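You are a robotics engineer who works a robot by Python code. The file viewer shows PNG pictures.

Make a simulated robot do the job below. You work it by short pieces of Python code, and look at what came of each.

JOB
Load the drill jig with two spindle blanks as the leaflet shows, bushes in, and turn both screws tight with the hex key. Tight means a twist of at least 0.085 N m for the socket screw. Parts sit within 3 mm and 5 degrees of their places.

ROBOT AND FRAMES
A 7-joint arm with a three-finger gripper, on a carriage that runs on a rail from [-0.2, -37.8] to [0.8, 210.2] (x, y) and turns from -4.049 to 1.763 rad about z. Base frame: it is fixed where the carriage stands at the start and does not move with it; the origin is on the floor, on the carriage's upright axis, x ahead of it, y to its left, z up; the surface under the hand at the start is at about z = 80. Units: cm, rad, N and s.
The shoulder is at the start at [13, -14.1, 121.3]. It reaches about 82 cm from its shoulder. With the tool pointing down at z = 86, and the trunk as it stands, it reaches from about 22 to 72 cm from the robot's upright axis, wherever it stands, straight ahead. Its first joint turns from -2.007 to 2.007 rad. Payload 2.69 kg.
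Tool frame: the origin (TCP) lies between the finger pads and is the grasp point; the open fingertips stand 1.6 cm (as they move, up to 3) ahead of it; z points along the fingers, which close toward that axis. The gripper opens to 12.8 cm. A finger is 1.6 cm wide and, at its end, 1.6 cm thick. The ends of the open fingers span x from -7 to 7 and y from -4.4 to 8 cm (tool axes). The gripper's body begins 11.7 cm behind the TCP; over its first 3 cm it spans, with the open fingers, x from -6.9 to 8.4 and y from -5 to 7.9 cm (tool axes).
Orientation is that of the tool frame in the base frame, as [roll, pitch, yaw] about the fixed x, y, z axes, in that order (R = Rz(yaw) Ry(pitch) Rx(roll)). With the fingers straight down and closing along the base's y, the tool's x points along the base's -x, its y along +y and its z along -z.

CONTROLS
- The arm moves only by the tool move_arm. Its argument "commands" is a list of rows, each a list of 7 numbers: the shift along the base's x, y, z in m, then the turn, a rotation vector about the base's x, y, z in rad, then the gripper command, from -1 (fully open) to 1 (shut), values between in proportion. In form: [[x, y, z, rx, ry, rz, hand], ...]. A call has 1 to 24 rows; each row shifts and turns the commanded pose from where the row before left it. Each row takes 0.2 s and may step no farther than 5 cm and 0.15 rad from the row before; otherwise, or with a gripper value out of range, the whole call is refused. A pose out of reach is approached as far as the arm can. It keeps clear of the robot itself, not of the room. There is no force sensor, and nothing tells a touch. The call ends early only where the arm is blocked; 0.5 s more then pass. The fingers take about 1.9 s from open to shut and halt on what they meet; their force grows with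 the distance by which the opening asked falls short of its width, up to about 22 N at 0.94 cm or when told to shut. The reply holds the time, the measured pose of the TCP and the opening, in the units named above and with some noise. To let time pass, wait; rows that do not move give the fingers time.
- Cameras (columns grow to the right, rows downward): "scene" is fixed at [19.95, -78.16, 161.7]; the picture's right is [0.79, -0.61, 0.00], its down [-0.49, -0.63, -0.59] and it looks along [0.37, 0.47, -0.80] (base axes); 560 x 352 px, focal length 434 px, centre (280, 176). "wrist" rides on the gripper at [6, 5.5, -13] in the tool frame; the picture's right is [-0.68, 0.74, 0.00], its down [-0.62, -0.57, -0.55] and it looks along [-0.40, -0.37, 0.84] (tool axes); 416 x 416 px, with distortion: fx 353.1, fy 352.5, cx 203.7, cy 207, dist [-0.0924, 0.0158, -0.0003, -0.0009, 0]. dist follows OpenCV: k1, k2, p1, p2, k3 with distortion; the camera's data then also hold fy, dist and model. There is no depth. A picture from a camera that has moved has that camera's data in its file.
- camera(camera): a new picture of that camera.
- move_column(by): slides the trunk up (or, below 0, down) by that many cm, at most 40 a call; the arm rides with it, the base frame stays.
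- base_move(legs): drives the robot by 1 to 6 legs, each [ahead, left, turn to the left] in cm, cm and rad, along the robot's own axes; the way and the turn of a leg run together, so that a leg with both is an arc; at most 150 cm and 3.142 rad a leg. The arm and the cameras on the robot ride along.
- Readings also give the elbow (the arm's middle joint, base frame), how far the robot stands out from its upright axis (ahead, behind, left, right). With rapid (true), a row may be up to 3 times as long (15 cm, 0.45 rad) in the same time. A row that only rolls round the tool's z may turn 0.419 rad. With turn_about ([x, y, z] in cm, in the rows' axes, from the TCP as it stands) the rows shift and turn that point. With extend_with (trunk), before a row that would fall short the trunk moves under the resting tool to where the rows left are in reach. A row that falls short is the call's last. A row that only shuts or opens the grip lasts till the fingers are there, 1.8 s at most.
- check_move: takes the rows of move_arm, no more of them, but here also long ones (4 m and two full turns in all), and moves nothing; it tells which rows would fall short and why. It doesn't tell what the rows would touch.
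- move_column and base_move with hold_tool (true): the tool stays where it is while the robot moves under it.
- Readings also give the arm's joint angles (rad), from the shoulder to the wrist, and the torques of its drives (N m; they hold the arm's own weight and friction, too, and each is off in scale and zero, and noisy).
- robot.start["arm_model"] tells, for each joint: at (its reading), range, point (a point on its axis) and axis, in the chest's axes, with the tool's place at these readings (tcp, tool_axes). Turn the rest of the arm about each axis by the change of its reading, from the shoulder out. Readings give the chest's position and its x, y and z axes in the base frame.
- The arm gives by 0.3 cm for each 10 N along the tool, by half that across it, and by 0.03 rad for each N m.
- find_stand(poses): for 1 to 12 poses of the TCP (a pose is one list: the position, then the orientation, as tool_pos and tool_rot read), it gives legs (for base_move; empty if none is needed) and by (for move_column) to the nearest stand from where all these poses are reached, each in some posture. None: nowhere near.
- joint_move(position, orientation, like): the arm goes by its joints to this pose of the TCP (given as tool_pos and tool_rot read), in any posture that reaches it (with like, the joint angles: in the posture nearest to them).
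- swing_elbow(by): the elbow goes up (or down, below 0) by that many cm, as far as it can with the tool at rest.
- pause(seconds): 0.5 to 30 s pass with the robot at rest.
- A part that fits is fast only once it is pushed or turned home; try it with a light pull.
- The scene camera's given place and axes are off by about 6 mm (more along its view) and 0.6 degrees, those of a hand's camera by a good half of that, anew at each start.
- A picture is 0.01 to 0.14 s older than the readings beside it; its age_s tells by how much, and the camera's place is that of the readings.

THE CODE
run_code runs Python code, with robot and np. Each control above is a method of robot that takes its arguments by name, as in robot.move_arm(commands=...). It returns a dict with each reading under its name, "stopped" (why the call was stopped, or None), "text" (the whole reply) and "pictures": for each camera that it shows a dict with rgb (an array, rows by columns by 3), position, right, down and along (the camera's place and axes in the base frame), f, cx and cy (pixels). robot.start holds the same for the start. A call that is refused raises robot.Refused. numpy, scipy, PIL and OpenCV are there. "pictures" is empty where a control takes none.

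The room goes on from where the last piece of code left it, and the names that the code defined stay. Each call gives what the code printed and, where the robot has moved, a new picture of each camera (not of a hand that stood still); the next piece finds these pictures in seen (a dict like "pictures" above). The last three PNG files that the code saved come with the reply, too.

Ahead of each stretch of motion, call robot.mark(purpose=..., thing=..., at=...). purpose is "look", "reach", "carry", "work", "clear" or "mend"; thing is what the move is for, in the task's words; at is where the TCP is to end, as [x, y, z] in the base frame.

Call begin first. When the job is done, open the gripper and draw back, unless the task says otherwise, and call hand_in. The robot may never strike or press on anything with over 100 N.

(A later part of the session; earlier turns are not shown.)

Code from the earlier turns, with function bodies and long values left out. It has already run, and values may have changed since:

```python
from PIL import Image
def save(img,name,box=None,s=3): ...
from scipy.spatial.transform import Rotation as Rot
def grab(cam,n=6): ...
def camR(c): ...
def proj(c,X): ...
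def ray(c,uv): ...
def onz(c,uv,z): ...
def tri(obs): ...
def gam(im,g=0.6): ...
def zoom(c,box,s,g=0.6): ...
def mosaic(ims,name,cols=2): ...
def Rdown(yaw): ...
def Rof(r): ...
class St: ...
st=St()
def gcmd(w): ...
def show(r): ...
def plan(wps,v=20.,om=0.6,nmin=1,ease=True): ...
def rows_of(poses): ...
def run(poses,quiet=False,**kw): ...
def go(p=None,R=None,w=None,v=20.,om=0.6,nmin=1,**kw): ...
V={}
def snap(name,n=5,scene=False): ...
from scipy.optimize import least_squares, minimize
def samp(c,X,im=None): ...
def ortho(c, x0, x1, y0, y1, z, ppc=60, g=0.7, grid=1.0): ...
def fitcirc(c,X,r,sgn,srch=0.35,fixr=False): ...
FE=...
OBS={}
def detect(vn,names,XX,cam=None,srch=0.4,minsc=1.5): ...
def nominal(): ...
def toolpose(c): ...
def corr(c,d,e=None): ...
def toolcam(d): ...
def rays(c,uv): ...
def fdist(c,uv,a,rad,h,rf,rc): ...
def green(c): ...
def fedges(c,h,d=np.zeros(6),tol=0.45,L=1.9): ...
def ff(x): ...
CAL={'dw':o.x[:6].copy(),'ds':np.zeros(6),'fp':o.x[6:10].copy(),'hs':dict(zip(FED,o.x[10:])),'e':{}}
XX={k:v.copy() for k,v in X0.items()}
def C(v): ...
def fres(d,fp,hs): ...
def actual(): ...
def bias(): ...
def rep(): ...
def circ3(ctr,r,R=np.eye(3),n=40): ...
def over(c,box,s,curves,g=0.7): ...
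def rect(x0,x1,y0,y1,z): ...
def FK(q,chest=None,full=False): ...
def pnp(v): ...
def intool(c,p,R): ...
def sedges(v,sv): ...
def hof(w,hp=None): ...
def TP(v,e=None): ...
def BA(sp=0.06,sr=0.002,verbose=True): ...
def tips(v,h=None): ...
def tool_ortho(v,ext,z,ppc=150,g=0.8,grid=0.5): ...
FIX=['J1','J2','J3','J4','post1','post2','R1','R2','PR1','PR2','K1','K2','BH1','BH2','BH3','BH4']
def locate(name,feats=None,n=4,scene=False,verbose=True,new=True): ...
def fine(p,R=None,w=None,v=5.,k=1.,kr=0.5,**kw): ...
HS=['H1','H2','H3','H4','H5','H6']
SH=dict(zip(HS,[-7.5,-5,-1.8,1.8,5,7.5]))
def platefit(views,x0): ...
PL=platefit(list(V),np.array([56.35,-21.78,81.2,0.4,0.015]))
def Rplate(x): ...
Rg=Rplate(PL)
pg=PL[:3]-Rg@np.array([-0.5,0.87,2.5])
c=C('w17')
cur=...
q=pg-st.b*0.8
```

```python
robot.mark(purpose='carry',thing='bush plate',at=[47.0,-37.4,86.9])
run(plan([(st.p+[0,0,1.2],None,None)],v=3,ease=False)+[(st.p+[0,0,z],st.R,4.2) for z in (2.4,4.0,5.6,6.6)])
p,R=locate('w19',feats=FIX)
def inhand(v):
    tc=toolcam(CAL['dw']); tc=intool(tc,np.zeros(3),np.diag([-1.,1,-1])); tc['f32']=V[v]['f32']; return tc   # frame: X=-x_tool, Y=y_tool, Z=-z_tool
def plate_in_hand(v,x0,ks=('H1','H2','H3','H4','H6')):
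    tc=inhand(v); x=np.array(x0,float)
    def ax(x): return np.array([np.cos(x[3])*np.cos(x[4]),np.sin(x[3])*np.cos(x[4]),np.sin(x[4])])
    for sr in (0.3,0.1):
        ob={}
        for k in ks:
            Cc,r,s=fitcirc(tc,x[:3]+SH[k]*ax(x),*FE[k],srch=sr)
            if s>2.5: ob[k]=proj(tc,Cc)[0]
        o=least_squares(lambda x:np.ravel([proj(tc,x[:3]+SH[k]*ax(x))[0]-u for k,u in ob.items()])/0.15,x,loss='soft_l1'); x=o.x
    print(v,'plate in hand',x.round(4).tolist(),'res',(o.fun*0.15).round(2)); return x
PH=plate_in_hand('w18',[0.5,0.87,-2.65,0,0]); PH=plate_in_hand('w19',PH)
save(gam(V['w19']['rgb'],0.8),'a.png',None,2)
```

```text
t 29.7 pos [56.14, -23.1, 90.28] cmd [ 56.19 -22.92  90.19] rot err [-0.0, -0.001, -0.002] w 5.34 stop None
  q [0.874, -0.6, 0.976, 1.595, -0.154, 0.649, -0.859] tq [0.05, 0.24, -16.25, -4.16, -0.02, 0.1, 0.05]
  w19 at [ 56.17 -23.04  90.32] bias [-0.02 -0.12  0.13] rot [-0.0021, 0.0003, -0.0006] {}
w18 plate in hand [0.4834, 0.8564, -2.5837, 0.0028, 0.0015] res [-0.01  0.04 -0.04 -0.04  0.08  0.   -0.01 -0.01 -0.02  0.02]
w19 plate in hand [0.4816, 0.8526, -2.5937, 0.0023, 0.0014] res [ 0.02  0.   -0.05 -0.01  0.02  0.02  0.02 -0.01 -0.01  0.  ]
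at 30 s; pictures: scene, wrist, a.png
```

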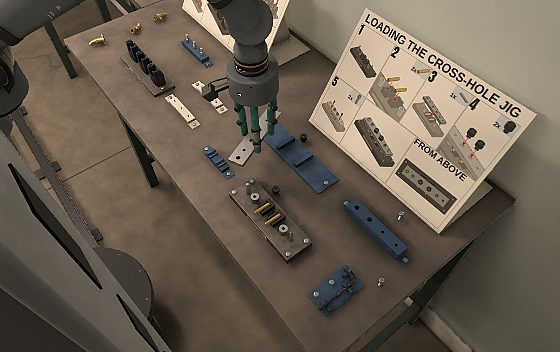

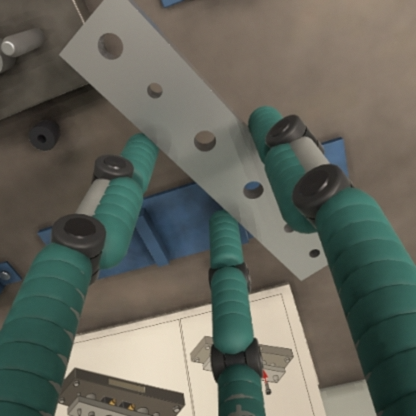

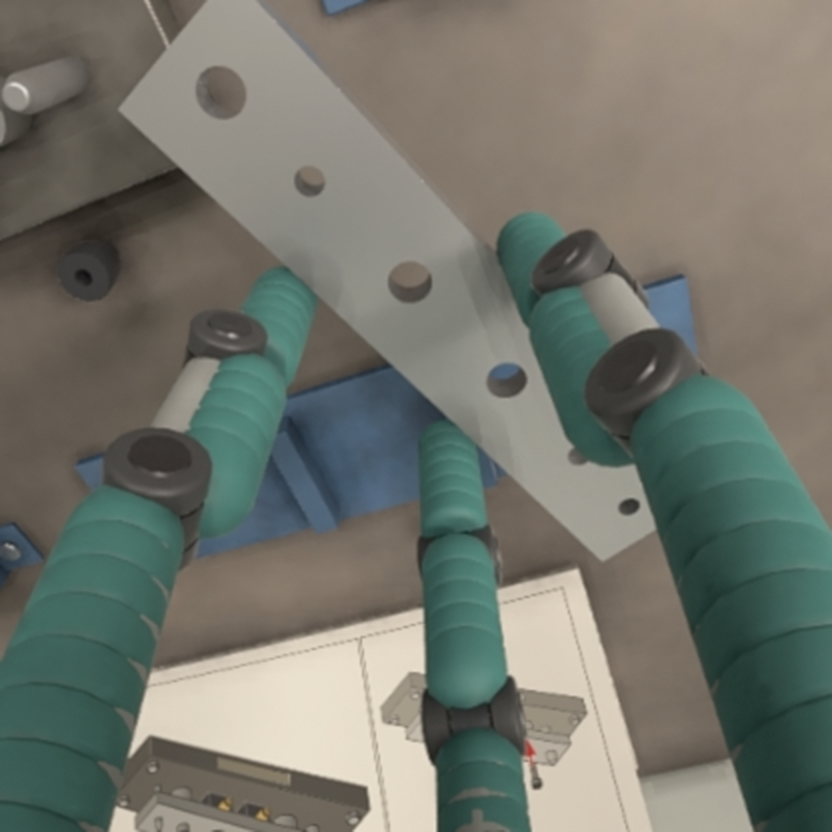

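```python
FE['pin1']=(0.3,1); XX['pin1']=np.array([47.89,-30.39,85.03])
for v in ('w1','w5','w6','w7','w8','w14','w15','w19'):
    detect(v,['pin1'],XX,cam=C(v),srch=0.25,minsc=2.0)
ob=[(C(v),u) for (v,k),u in OBS.items() if k=='pin1']; X,e=tri(ob); print(X,e)
XX['pin1']=X
cur=[circ3(X,0.3),circ3(X-[0,0,0.5],0.45),circ3([47.87,-45.39,85.03],0.12),circ3([47.87,-45.39,84.5],0.26)]
ims=[]
for v,P_ in (('w14',X),('w19',X),('w5',X),('w0',[47.87,-45.39,84.5]),('s0',[47.87,-45.39,84.5])):
    c=C(v); u,w_=proj(c,np.array(P_)-[0,0,0.7])[0].astype(int); u=np.clip(u,25,c['rgb'].shape[1]-25); ims.append(over(c,(u-25,w_-25,u+25,w_+25),9,cur,0.6))
mosaic(ims,'a.png',3)
```

```text
w1 pin1 d(0.06,-0.10) r0.35 s4.0
w5 pin1 d(0.05,-0.13) r0.34 s3.2
w6 pin1 d(0.05,0.02) r0.32 s6.2
w7 pin1 d(0.06,0.02) r0.33 s6.3
w8 pin1 d(0.07,0.02) r0.33 s6.1
w14 pin1 d(0.06,-0.01) r0.33 s5.3
w15 pin1 d(0.07,-0.01) r0.33 s5.2
w19 pin1 d(-0.05,-0.08) r0.33 s5.2
[ 47.89 -30.41  85.17] [array([-0.2, -0. ]), array([-0.1, -0. ]), array([-0., -0.]), array([ 0. , -0.1]), array([ 0.1, -0.4]), array([ 0.1, -0. ]), array([ 0. , -0.3]), array([0.3, 0.9])]
at 30 s; pictures: a.png
```

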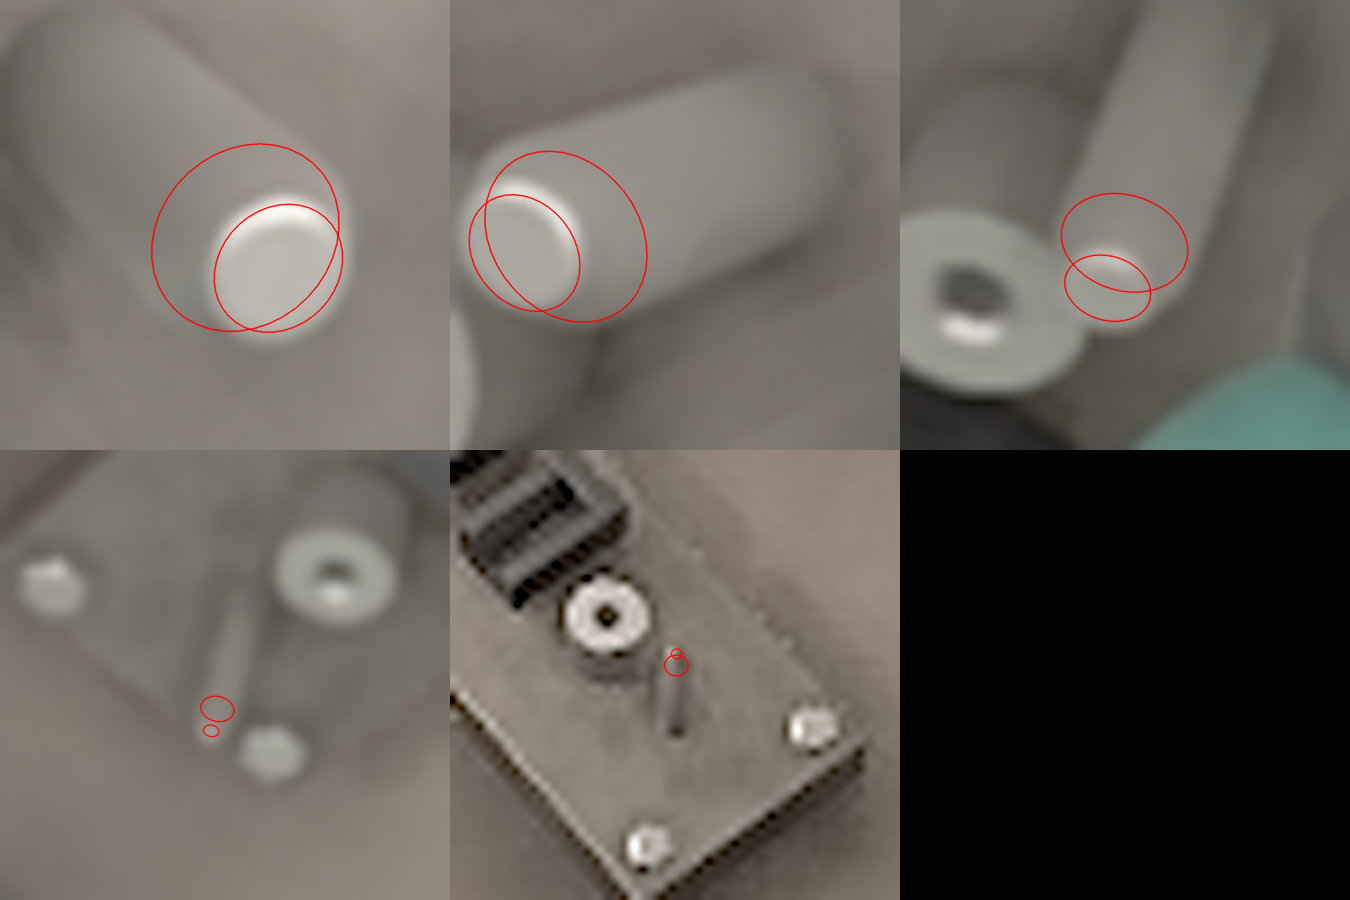

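```python
F_=np.diag([-1.,1,-1])
JC=np.array([47.88,-37.895]); JY=-np.pi/2-0.002
def plate_target(ztop,PH):
    Rw=Rot.from_euler('z',JY).as_matrix()@Rot.from_euler('yz',[-PH[4],PH[3]]).as_matrix().T
    return np.r_[JC,ztop]-Rw@PH[:3],Rw@F_
def plate_err(v,PH):
    p,R=TP(v); Rw=R@F_; a=Rot.from_euler('yz',[-PH[4],PH[3]]).as_matrix()[:,0]; out=[]
    for s in (-7.5,7.5):
        hb=p+Rw@(PH[:3]+s*a+[0,0,-1.0]); out.append(np.r_[hb[:2]-(JC+s*np.array([np.cos(JY),np.sin(JY)])),hb[2]])
    print('  hole undersides minus pins: big',out[0],'small',out[1]); return out
pt,Rt=plate_target(86.8,PH); print(pt)
run(plan([(pt+[0.5,0.8,0.9],Rt,None),(pt,Rt,None)],v=10,om=0.6))
p,R=locate('w20',feats=FIX)
PH=plate_in_hand('w20',PH); plate_err('w20',PH)
save(gam(V['w20']['rgb'],0.8),'a.png',None,3)
```

```text
[ 47.03 -37.41  89.39]
t 34.0 pos [46.91, -37.38, 89.42] cmd [ 47.03 -37.41  89.39] rot err [-0.0, -0.002, -0.004] w 5.34 stop None
  q [0.899, -0.218, 0.97, 1.669, -0.143, 0.583, 0.742] tq [0.26, 0.01, -16.24, -3.14, -0.03, -0.17, 0.05]
  w20 at [ 46.97 -37.45  89.51] bias [-0.06 -0.04  0.11] rot [0.0003, -0.0014, -0.0021] {}
w20 plate in hand [0.4782, 0.8559, -2.5889, 0.0013, 0.001] res [ 0.01 -0.   -0.04  0.02  0.01 -0.02  0.04 -0.01 -0.02  0.01]
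  hole undersides minus pins: big [-0.03 -0.03 85.92] small [-0.08 -0.03 85.91]
at 34 s; pictures: scene, wrist, a.png
```

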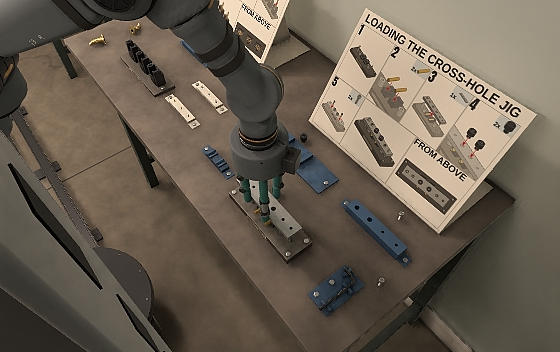

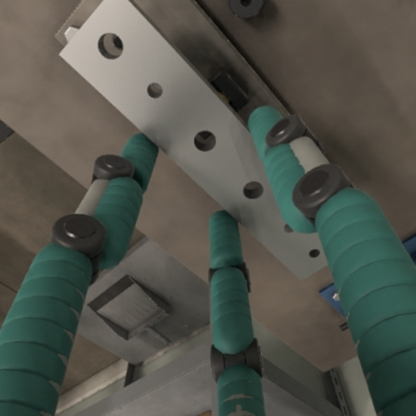

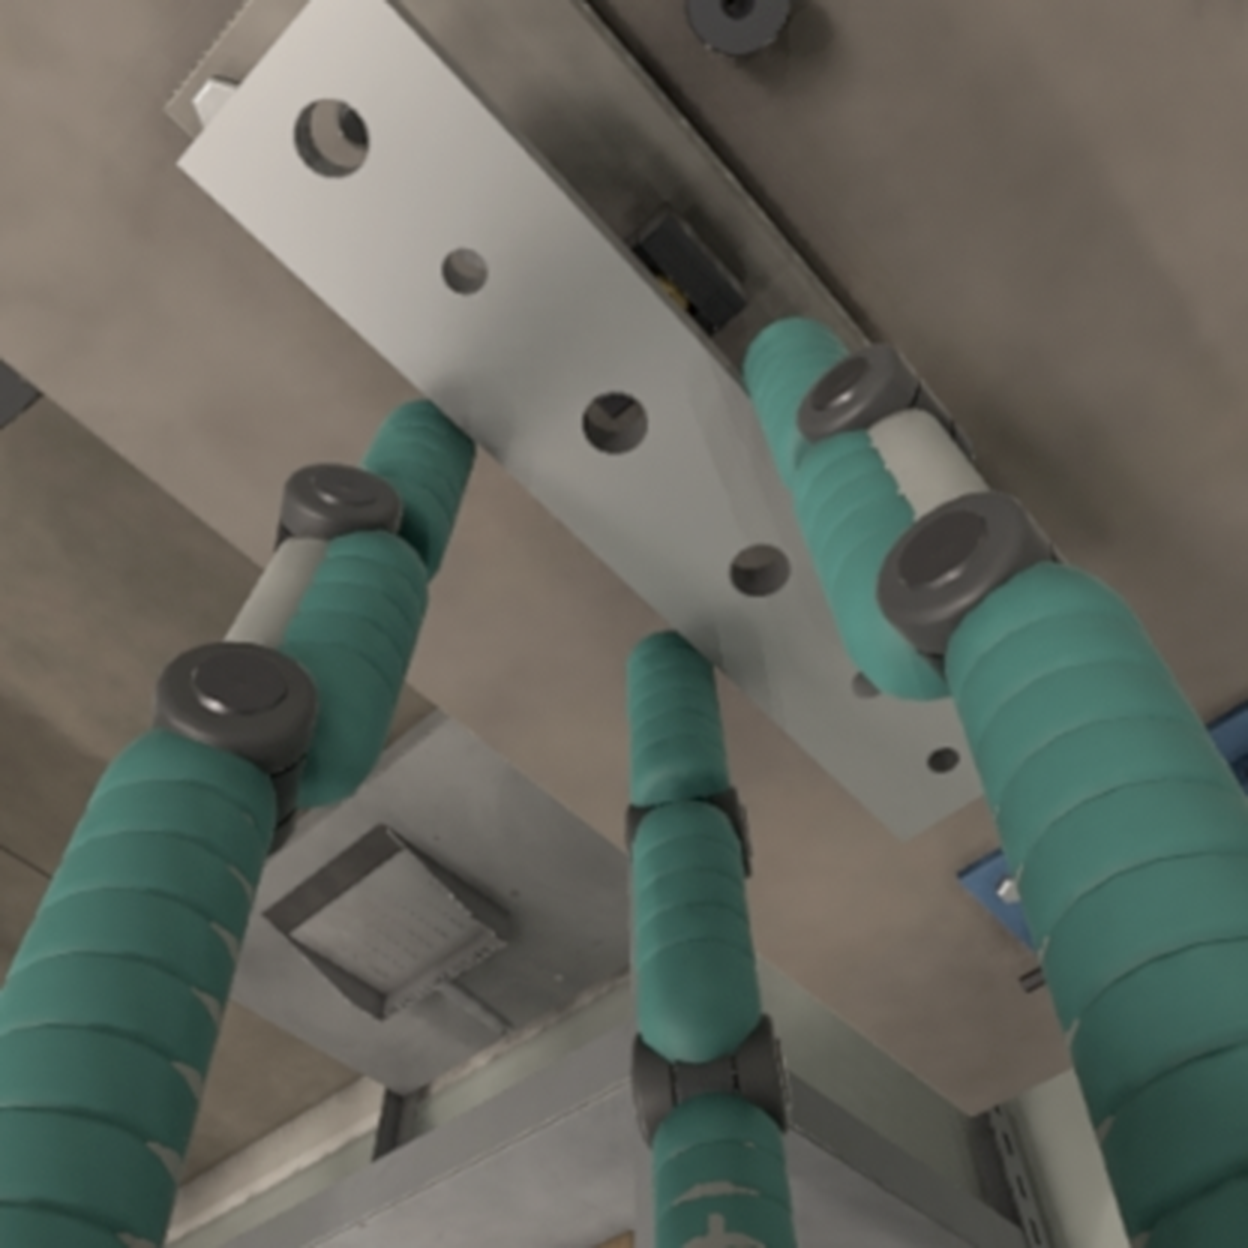

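```python
V['w20s']=grab('scene',8)
c=C('w20')
stopr=rect(49.47,50.2,-37.16,-35.02,83.05)
p,R=TP('w20'); Rw=R@F_; a=Rot.from_euler('yz',[-PH[4],PH[3]]).as_matrix()[:,0]
holes=[circ3(p+Rw@(PH[:3]+SH[k]*a),FE[k][0]) for k in HS]
cur=[stopr,circ3(XX['J1'],0.5),circ3(XX['K2'],0.5),(circ3(XX['pin1'],0.33),(0,255,0)),(circ3(XX['pin1']-[0,0,0.5],0.48),(0,255,0))]
mosaic([over(c,(190,50,270,130),8,cur,0.5),over(c,(50,10,130,90),8,cur,0.6),over(c,(300,260,380,340),8,cur,0.6),over(C('w20s'),(240,180,320,260),8,holes,0.7)],'a.png')
mosaic([ortho(C(v),48.5,52,-38.5,-33.5,83.05,130,g=0.5,grid=0.5) for v in ('w20','w8','w5','w0')],'b.png')
```

```text
at 34 s; pictures: a.png, b.png
```

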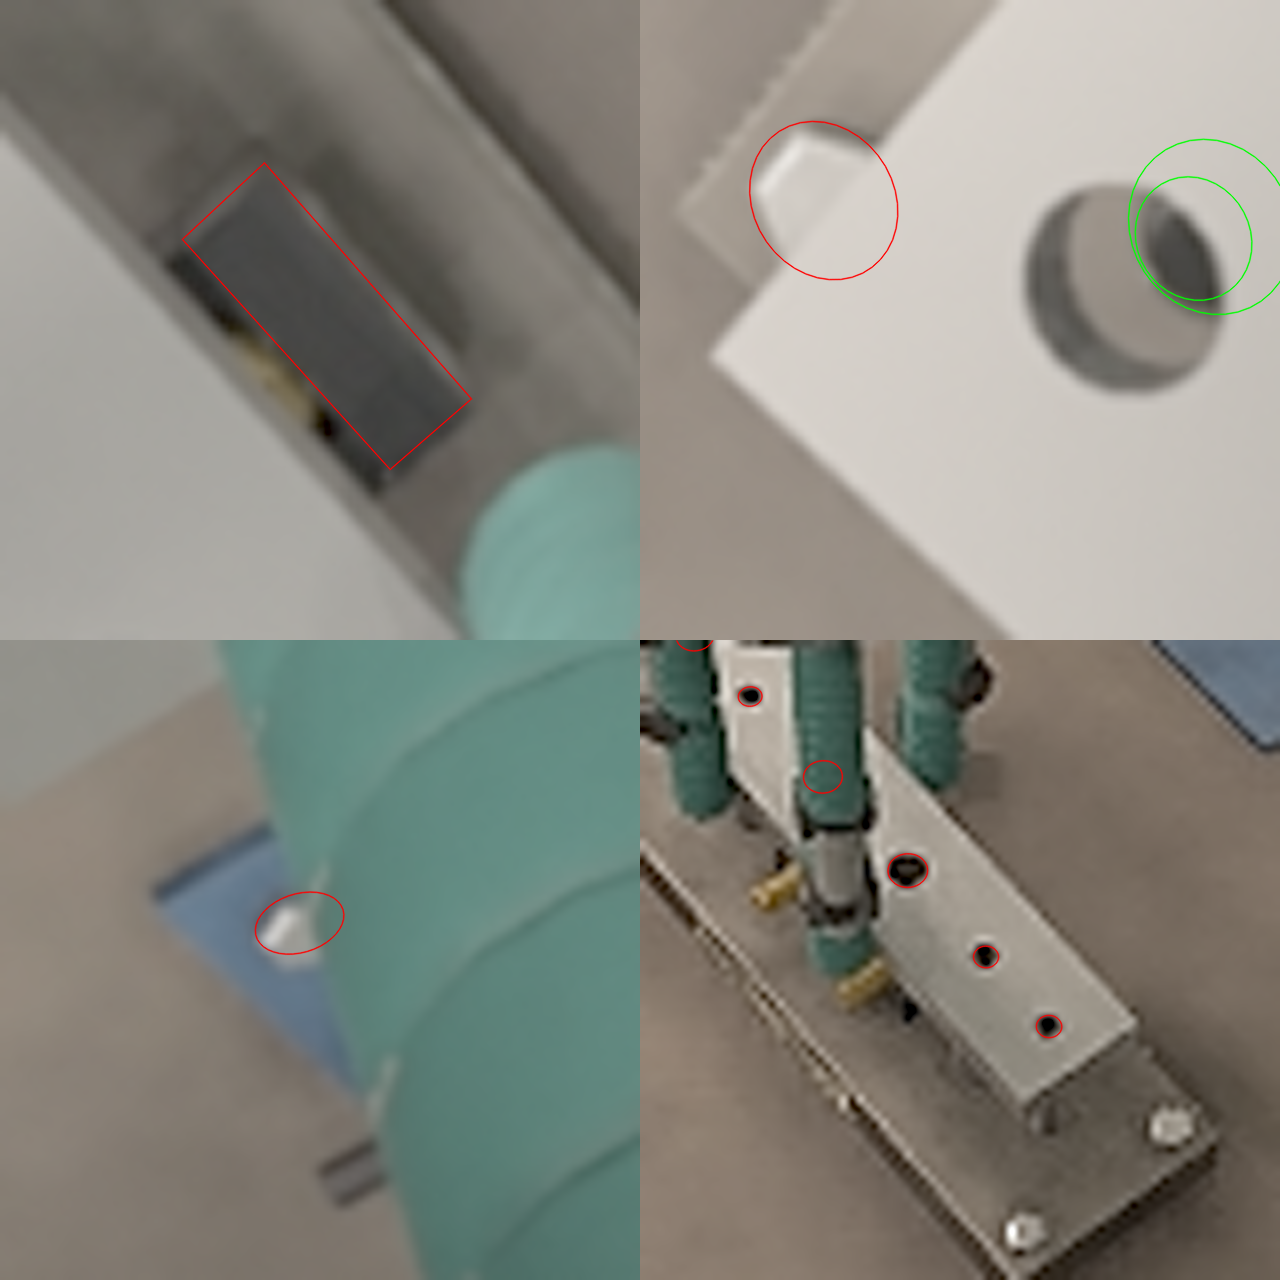

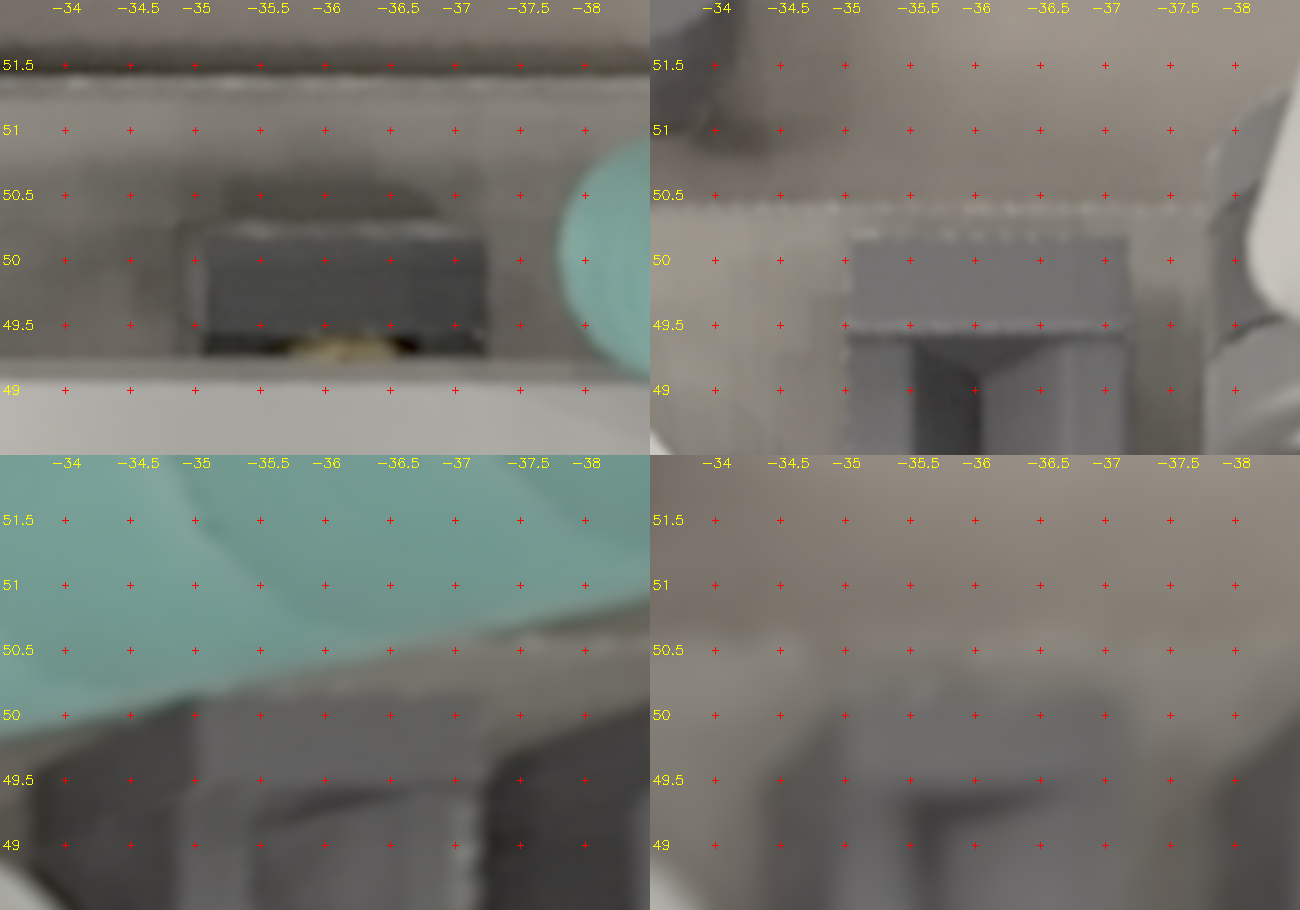

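```python
go(st.p+[0.05,-0.01,-1.3],Rot.from_euler('z',0.002).as_matrix()@st.R,v=2)
p,R=locate('w21',feats=FIX,scene=True)
PH2=plate_in_hand('w21',PH); plate_err('w21',PH2)
mosaic([zoom(V['w21'],(60,0,180,120),5,0.7),zoom(V['w21s'],(240,180,320,260),7.5,0.7)],'a.png')
```

```text
t 35.4 pos [46.97, -37.42, 88.03] cmd [ 47.08 -37.42  88.09] rot err [0.002, -0.002, -0.002] w 5.34 stop None
  q [0.895, -0.215, 1.007, 1.653, -0.136, 0.557, 0.749] tq [-0.04, -0.16, -16.31, -3.75, 0.07, 0.02, 0.03]
  w21 at [ 47.05 -37.47  88.12] bias [-0.03 -0.05  0.03] rot [0.0017, -0.0, -0.0025] {}
w21 plate in hand [0.479, 0.8548, -2.5901, 0.0014, 0.0013] res [ 0.   -0.03 -0.02  0.07  0.03 -0.01  0.   -0.05 -0.01  0.03]
  hole undersides minus pins: big [ 0.03 -0.05 84.55] small [ 0.01 -0.05 84.52]
at 35 s; pictures: scene, wrist, a.png
```

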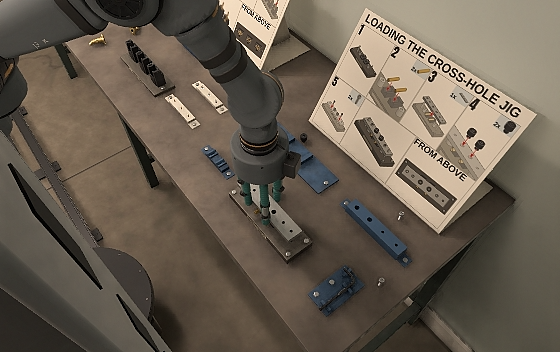

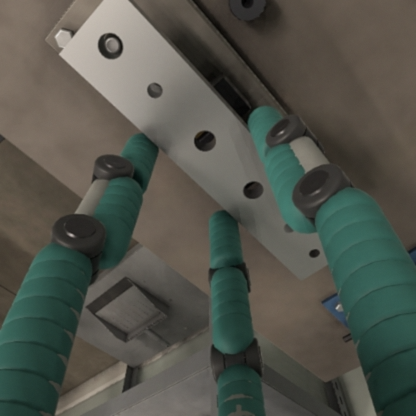

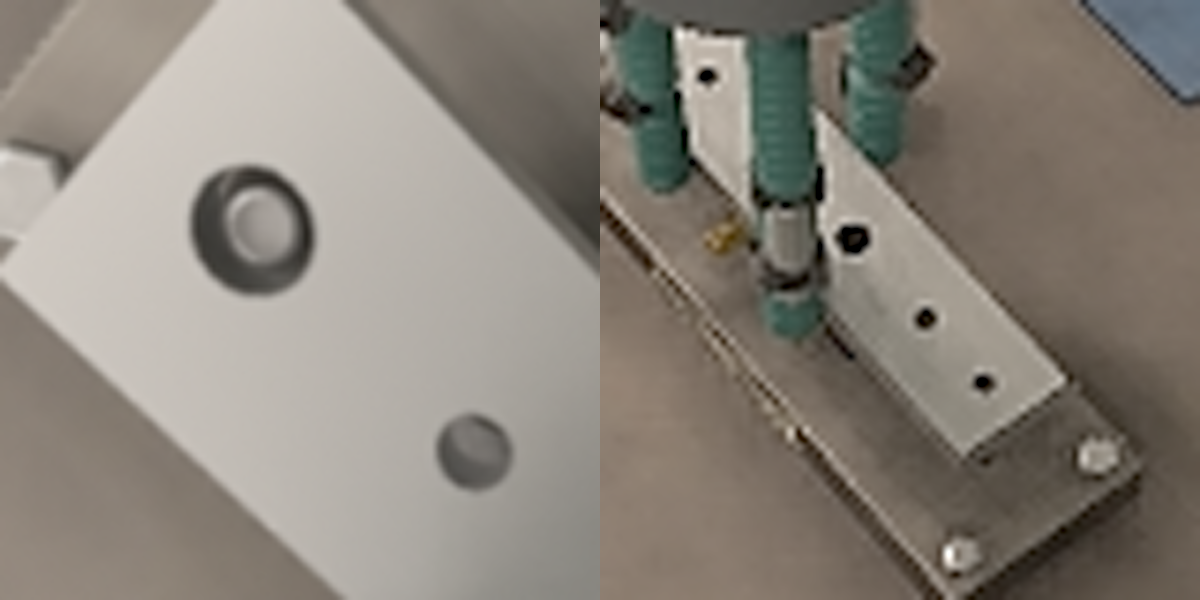

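```python
go(st.p+[0,0,-1.36],v=2)
p,R=locate('w22',feats=FIX,scene=True)
PH2=plate_in_hand('w22',PH,ks=('H2','H3','H4')); plate_err('w22',PH2)
mosaic([zoom(V['w22'],(60,0,280,220),3,0.7),zoom(V['w22s'],(240,180,320,260),8,0.7)],'a.png')
```

```text
t 36.6 pos [47.03, -37.47, 86.86] cmd [ 47.08 -37.42  86.73] rot err [0.002, -0.003, -0.0] w 5.34 stop None
  q [0.894, -0.209, 1.047, 1.637, -0.127, 0.529, 0.75] tq [0.5, 0.0, -16.31, -3.73, -0.05, -0.05, 0.11]
  w22 at [ 47.08 -37.54  86.86] bias [ 0.   -0.11  0.13] rot [0.0003, -0.0007, -0.0008] {}
w22 plate in hand [0.4745, 0.8571, -2.5784, -0.0, -0.0] res [-0.01  0.01  0.01 -0.01 -0.01  0.01]
  hole undersides minus pins: big [ 0.07 -0.11 83.29] small [ 0.05 -0.11 83.27]
at 37 s; pictures: scene, wrist, a.png
```

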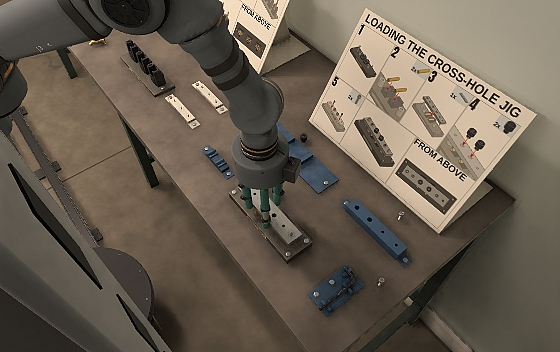

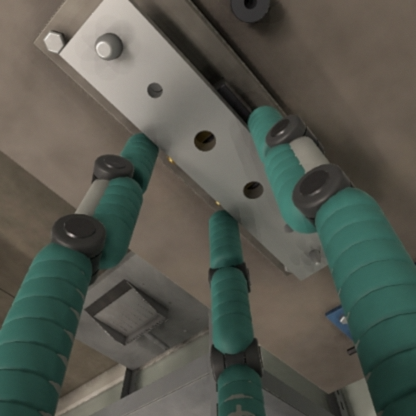

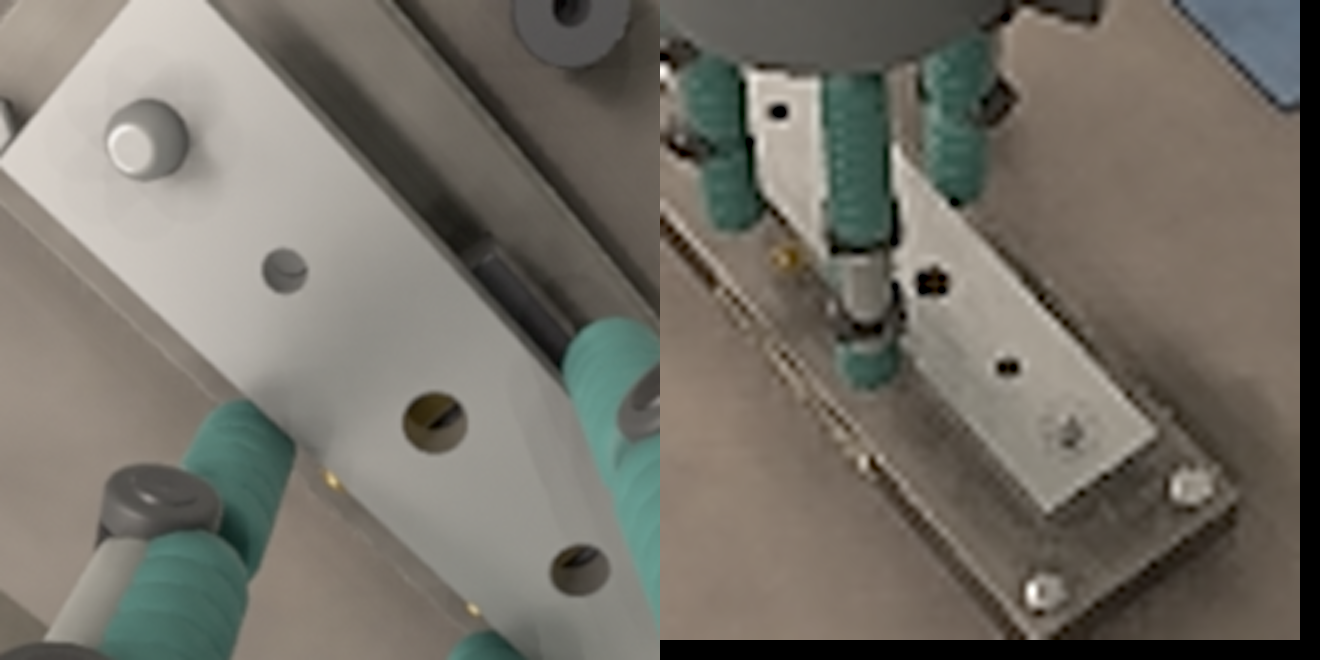

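```python
FE['bush1']=(0.8,-1); FE['bush2']=(0.8,-1)
FE['b1h']=(0.22,-1); XX['b1h']=np.array([53.3,-33.3,81.95]); FE['b2h']=(0.22,-1); XX['b2h']=np.array([68.2,-25.15,81.95])
for v in ('w6','w7','w8','w14','w15','w19','w1','w17','w22'):
    detect(v,['b1h'],XX,cam=C(v),srch=0.25,minsc=1.2)
for v in ('w0','w1','w2','w12','w13'):
    detect(v,['b2h'],XX,cam=C(v),srch=0.25,minsc=1.2)
for k in ('b1h','b2h'):
    ob=[(C(v),u) for (v,kk),u in OBS.items() if kk==k]; X,e=tri(ob); print(X,e); XX[k]=X
def crop_at(v,P_,half,s,cur=[],g=0.6):
    c=C(v); u,w_=proj(c,np.array(P_))[0].astype(int); H_,W_=c['rgb'].shape[:2]; u=int(np.clip(u,half,W_-half)); w_=int(np.clip(w_,half,H_-half))
    return over(c,(u-half,w_-half,u+half,w_+half),s,cur,g)
def cylc(X,prof): return [circ3(np.array(X)-[0,0,d],r) for d,r in prof]
prof=[(0,0.8),(1.1,0.8),(1.9,0.48)]
mosaic([crop_at(v,XX['b1h']-[0,0,.7],25,8,cylc(XX['b1h'],prof),0.5) for v in ('w6','w14','w19','w1','w22','s0')]+[crop_at(v,XX['b2h']-[0,0,.7],25,8,cylc(XX['b2h'],prof),0.5) for v in ('w1','w13','s0')],'a.png',3)
```

```text
w6 b1h d(-0.01,0.01) r0.26 s3.1
w7 b1h d(-0.01,0.00) r0.27 s2.9
w8 b1h d(-0.01,0.01) r0.26 s3.0
w14 b1h d(-0.02,-0.00) r0.27 s2.7
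w15 b1h d(-0.02,-0.01) r0.27 s2.8
w19 b1h d(-0.09,0.02) r0.27 s2.5
w1 b1h d(-0.03,0.00) r0.23 s2.0
w17 b1h d(-0.02,0.02) r0.27 s2.0
w22 b1h d(-0.05,-0.09) r0.22 s2.2
w0 b2h d(0.10,0.02) r0.23 s2.5
w1 b2h d(0.12,0.14) r0.15 s2.2
w2 b2h d(0.07,0.01) r0.27 s2.0
w12 b2h d(0.05,0.06) r0.25 s1.6
w13 b2h d(0.14,0.14) r0.13 s2.2
[ 53.26 -33.31  81.96] [array([-0.3, -0.1]), array([-0.2, -0.2]), array([-0.3, -0.1]), array([-0.1, -0. ]), array([-0.1, -0.2]), array([0.1, 0.9]), array([-0.1,  0.1]), array([-0.6,  0. ]), array([-0.8, -1.7])]
[ 68.37 -25.1   81.9 ] [array([ 0.3, -0.1]), array([-0.6,  0.3]), array([ 0.7, -0.2]), array([ 0.5, -0. ]), array([-0.9, -0.1])]
at 37 s; pictures: a.png
```

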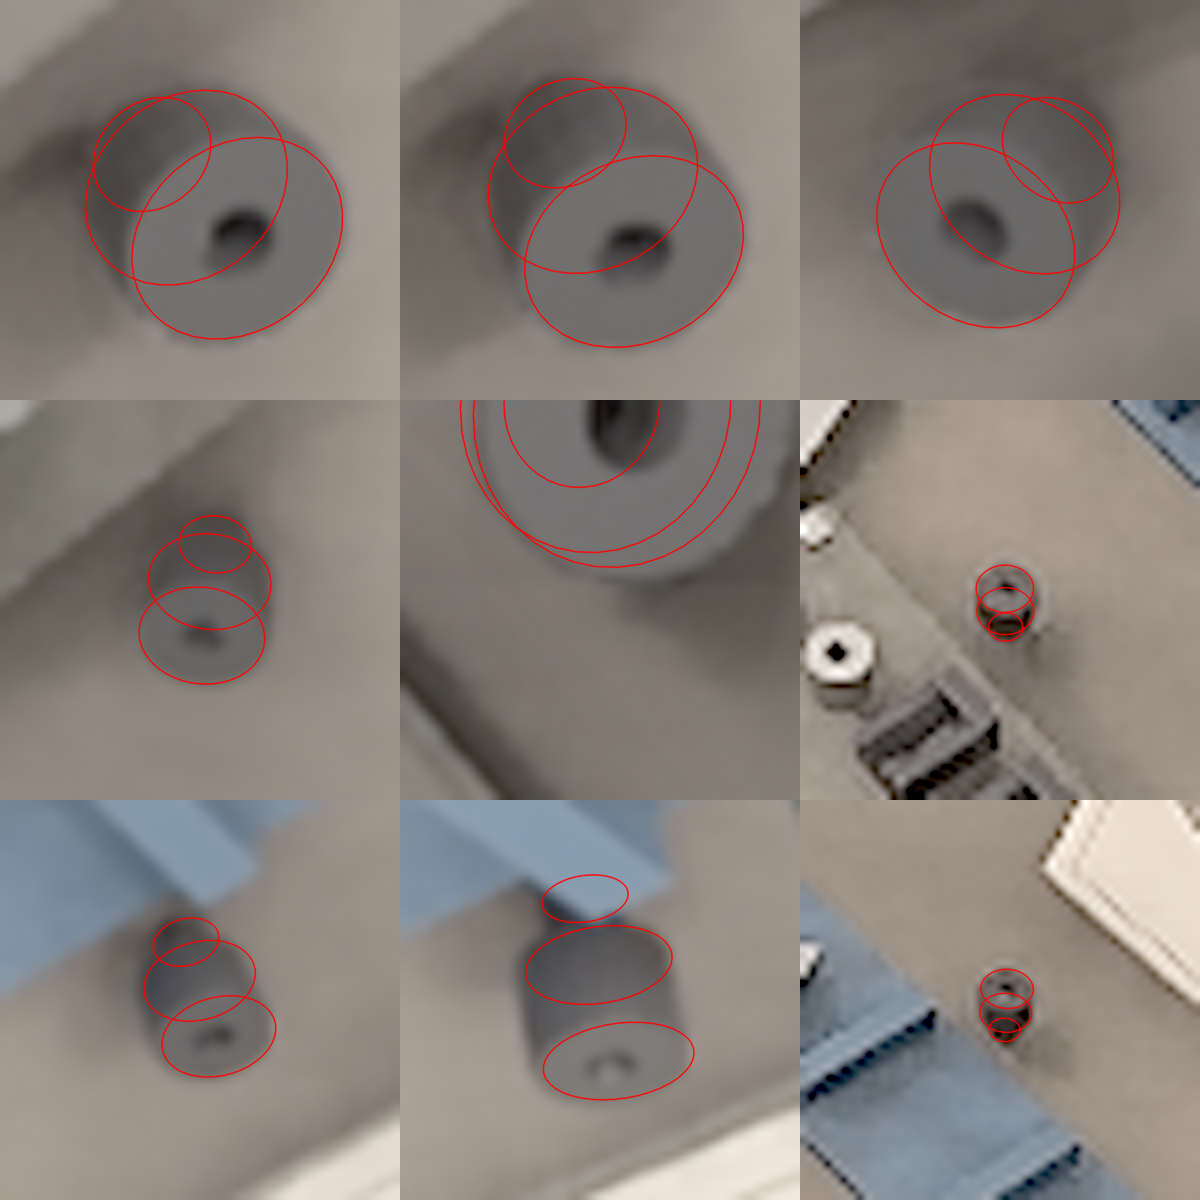

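```python
robot.mark(purpose='clear',thing='bush plate',at=[47.1,-37.4,89.3])
q=st.p.copy()
run([(q,st.R,5.4),(q+[0,0,0.05],st.R,6.1),(q+[0,0,0.3],st.R,6.2),(q+[0,0,1.5],st.R,6.2),(q+[0,0,2.6],st.R,6.2)],quiet=True)
B1=np.array([53.27,-33.31,81.95]); R90=Rdown(-np.pi/2)
robot.mark(purpose='reach',thing='bush',at=[53.27,-33.31,84.2])
run(plan([([50,-35.5,89.6],R90,4.0),([53.27,-33.31,88.8],R90,2.6),([53.27,-33.31,86.0],R90,2.6)],v=9))
p,R=locate('w23',feats=FIX,scene=True)
save(gam(V['w23']['rgb'],0.7),'a.png',None,3)
```

```text
t 40.3 pos [53.22, -33.33, 86.14] cmd [ 53.27 -33.31  86.  ] rot err [-0.001, -0.003, -0.002] w 2.6 stop None
  q [0.803, -0.26, 1.119, 1.478, -0.161, 0.628, 0.867] tq [0.8, -0.37, -15.69, -2.9, 0.13, -0.12, 0.06]
  w23 at [ 53.29 -33.22  86.09] bias [0.02 0.09 0.09] rot [0.0026, -0.0, -0.0019] {'J2': 0.0, 'K2': 0.0}
at 40 s; pictures: scene, wrist, a.png
```

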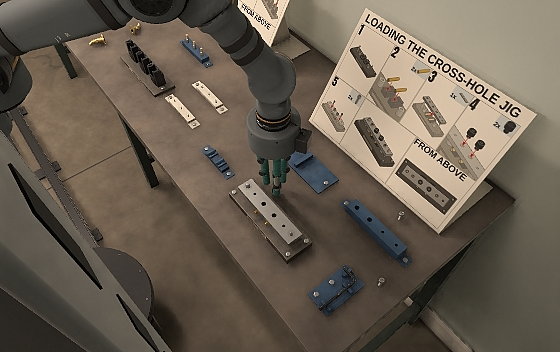

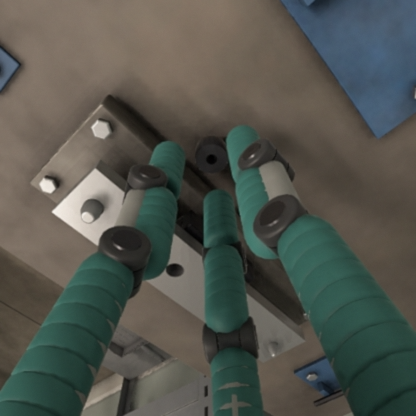

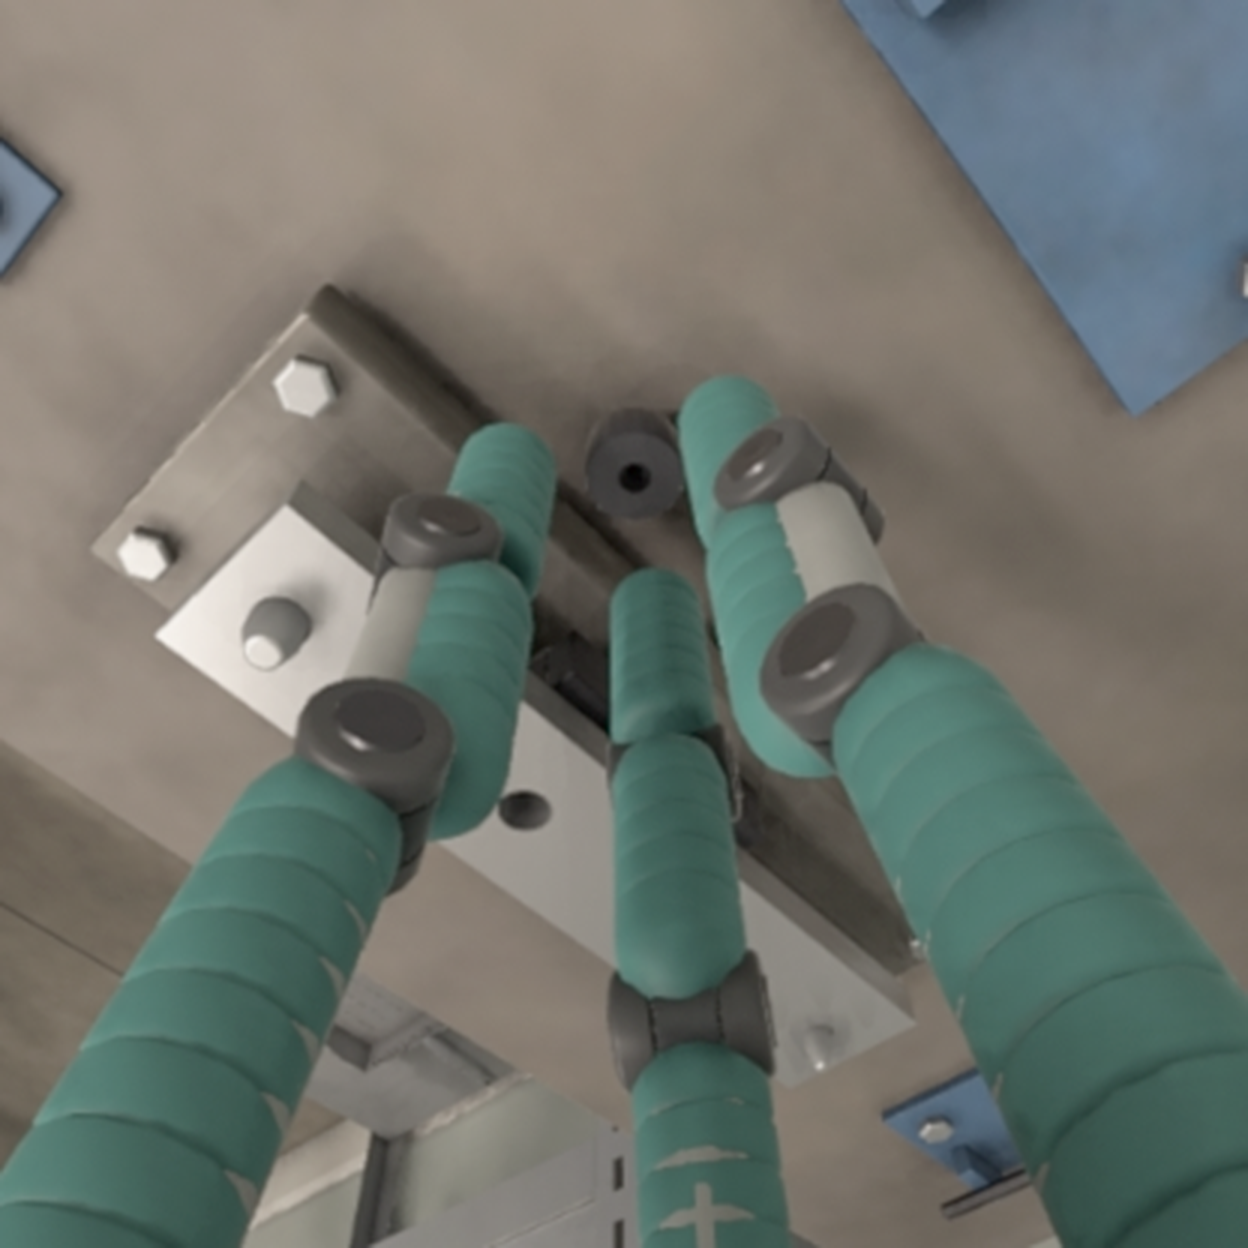

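```python
for k in ('H2','H3','H4','H5'):
    n='P'+k[1]; FE[n]=FE[k]; XX[n]=np.r_[JC+SH[k]*np.array([np.cos(JY),np.sin(JY)]),84.28]
detect('w23',['J1','pin1','P3','b1h'],XX,cam=C('w23'),srch=0.15)
detect('w23s',['P2','P3','P4','P5'],XX,cam=C('w23s'),srch=0.15)
for k in ('P2','P3','P4','P5'): OBS.pop(('w23s',k),None)
Cc,r,s=fitcirc(C('w23'),B1,0.26,-1,srch=0.15); p,R=TP('w23'); print(Cc,r,s,'axis at that height',p+R[:,2]*(p[2]-B1[2]))
Image.fromarray(crop_at('w23',B1,40,10,cylc(Cc,prof),0.5)).save('a.png')
```

```text
w23 J1 d(-0.01,0.00) r0.43 s6.3; pin1 d(0.04,0.00) r0.29 s4.9; P3 d(0.05,-0.07) r0.49 s4.9; b1h d(0.03,-0.04) r0.28 s2.7
w23s P2 d(0.07,-0.07) r0.27 s10.6; P3 d(0.04,-0.05) r0.50 s10.0; P4 d(0.03,-0.02) r0.46 s9.2; P5 d(0.02,-0.03) r0.28 s8.9
[ 53.29 -33.35  81.95] 0.27818350205882125 2.6818463802337646 axis at that height [ 53.29 -33.21  81.95]
at 40 s; pictures: a.png
```

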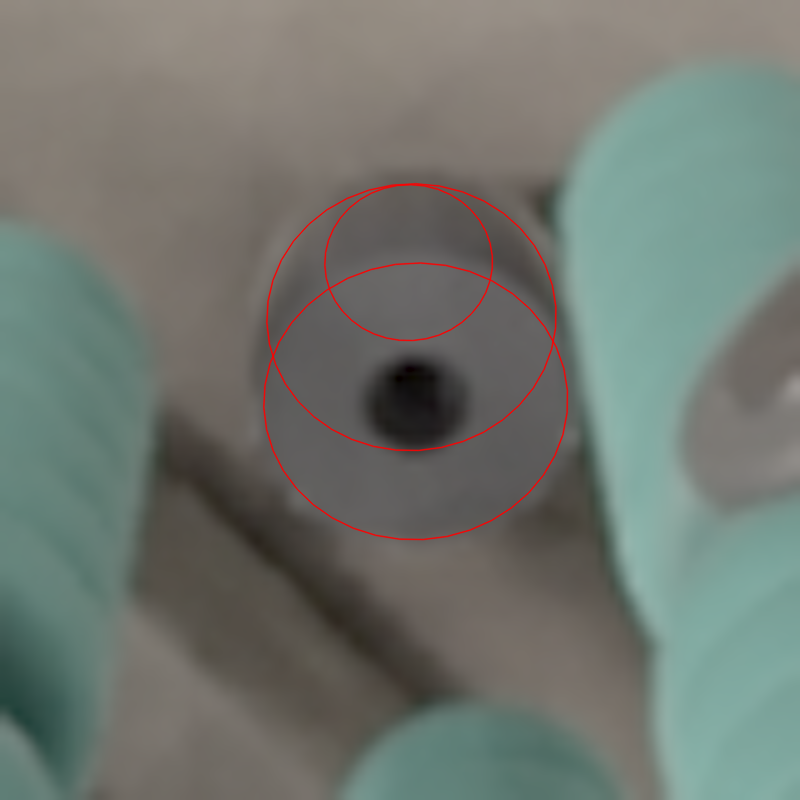

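```python
def bush_off(v,z=81.95,X=None):
    p,R=TP(v); ax=p+R[:,2]*(p[2]-z)
    Cc,r,s=fitcirc(C(v),ax if X is None else X,0.27,-1,srch=0.3); print('  bush',Cc,'r %.2f s %.1f'%(r,s),'minus axis',(Cc-ax)[:2]); return Cc,(Cc-ax)
go(st.p+[0,-0.11,-1.88],v=4)
p,R=locate('w24',feats=FIX); Cc,d=bush_off('w24')
```

```text
t 41.5 pos [53.27, -33.46, 84.12] cmd [ 53.27 -33.42  84.12] rot err [0.002, -0.003, -0.003] w 2.6 stop None
  q [0.799, -0.251, 1.173, 1.45, -0.152, 0.6, 0.869] tq [0.44, -0.18, -15.31, -2.63, 0.1, -0.18, 0.06]
  w24 at [ 53.23 -33.36  84.22] bias [-0.04  0.06  0.1 ] rot [0.0012, -0.001, -0.0026] {'J2': 0.0, 'K2': 0.0}
  bush [ 53.29 -33.34  81.95] r 0.28 s 2.6 minus axis [0.05 0.02]
at 41 s; pictures: scene, wrist
```

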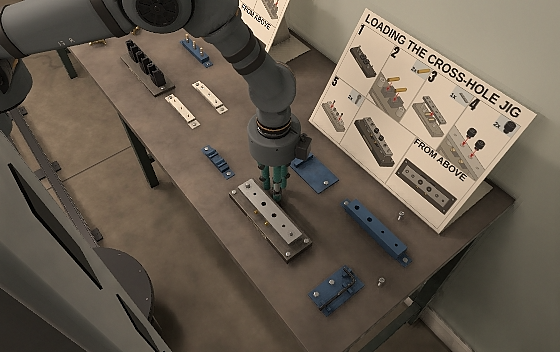

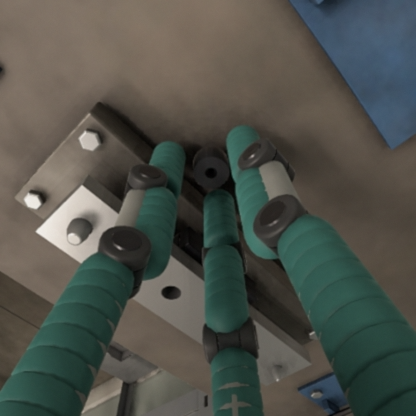

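```python
q=st.p+[0.03,0,0]
r=run([(q,st.R,2.0),(q,st.R,0.9),(q,st.R,0.9)])
assert 1.45<r['grip_width']<1.85
robot.mark(purpose='carry',thing='bush',at=[47.9,-39.7,87.6])
run(plan([(q+[0,0,2.5],None,None),([52.8,-34,89.7],R90,None),([48.2,-39.3,89.7],R90,None),([47.92,-39.74,88.9],R90,None)],v=9))
p,R=locate('w25',feats=FIX,scene=True)
save(gam(V['w25']['rgb'],0.7),'a.png',None,3)
```

```text
t 42.6 pos [53.27, -33.46, 84.11] cmd [ 53.3  -33.42  84.12] rot err [0.002, -0.003, -0.003] w 1.75 stop None
  q [0.801, -0.251, 1.173, 1.45, -0.152, 0.599, 0.871] tq [0.42, -0.29, -15.62, -2.71, 0.06, -0.02, 0.03]
t 44.8 pos [47.82, -39.64, 88.79] cmd [ 47.92 -39.74  88.9 ] rot err [0.002, -0.003, -0.003] w 1.75 stop None
  q [0.906, -0.199, 1.031, 1.534, -0.169, 0.667, 0.693] tq [0.56, 0.08, -15.6, -2.98, 0.01, -0.11, 0.05]
  w25 at [ 47.78 -39.58  88.8 ] bias [-0.14  0.16 -0.1 ] rot [0.0024, 0.0001, -0.0024] {'J3': 0.0}
at 45 s; pictures: scene, wrist, a.png
```

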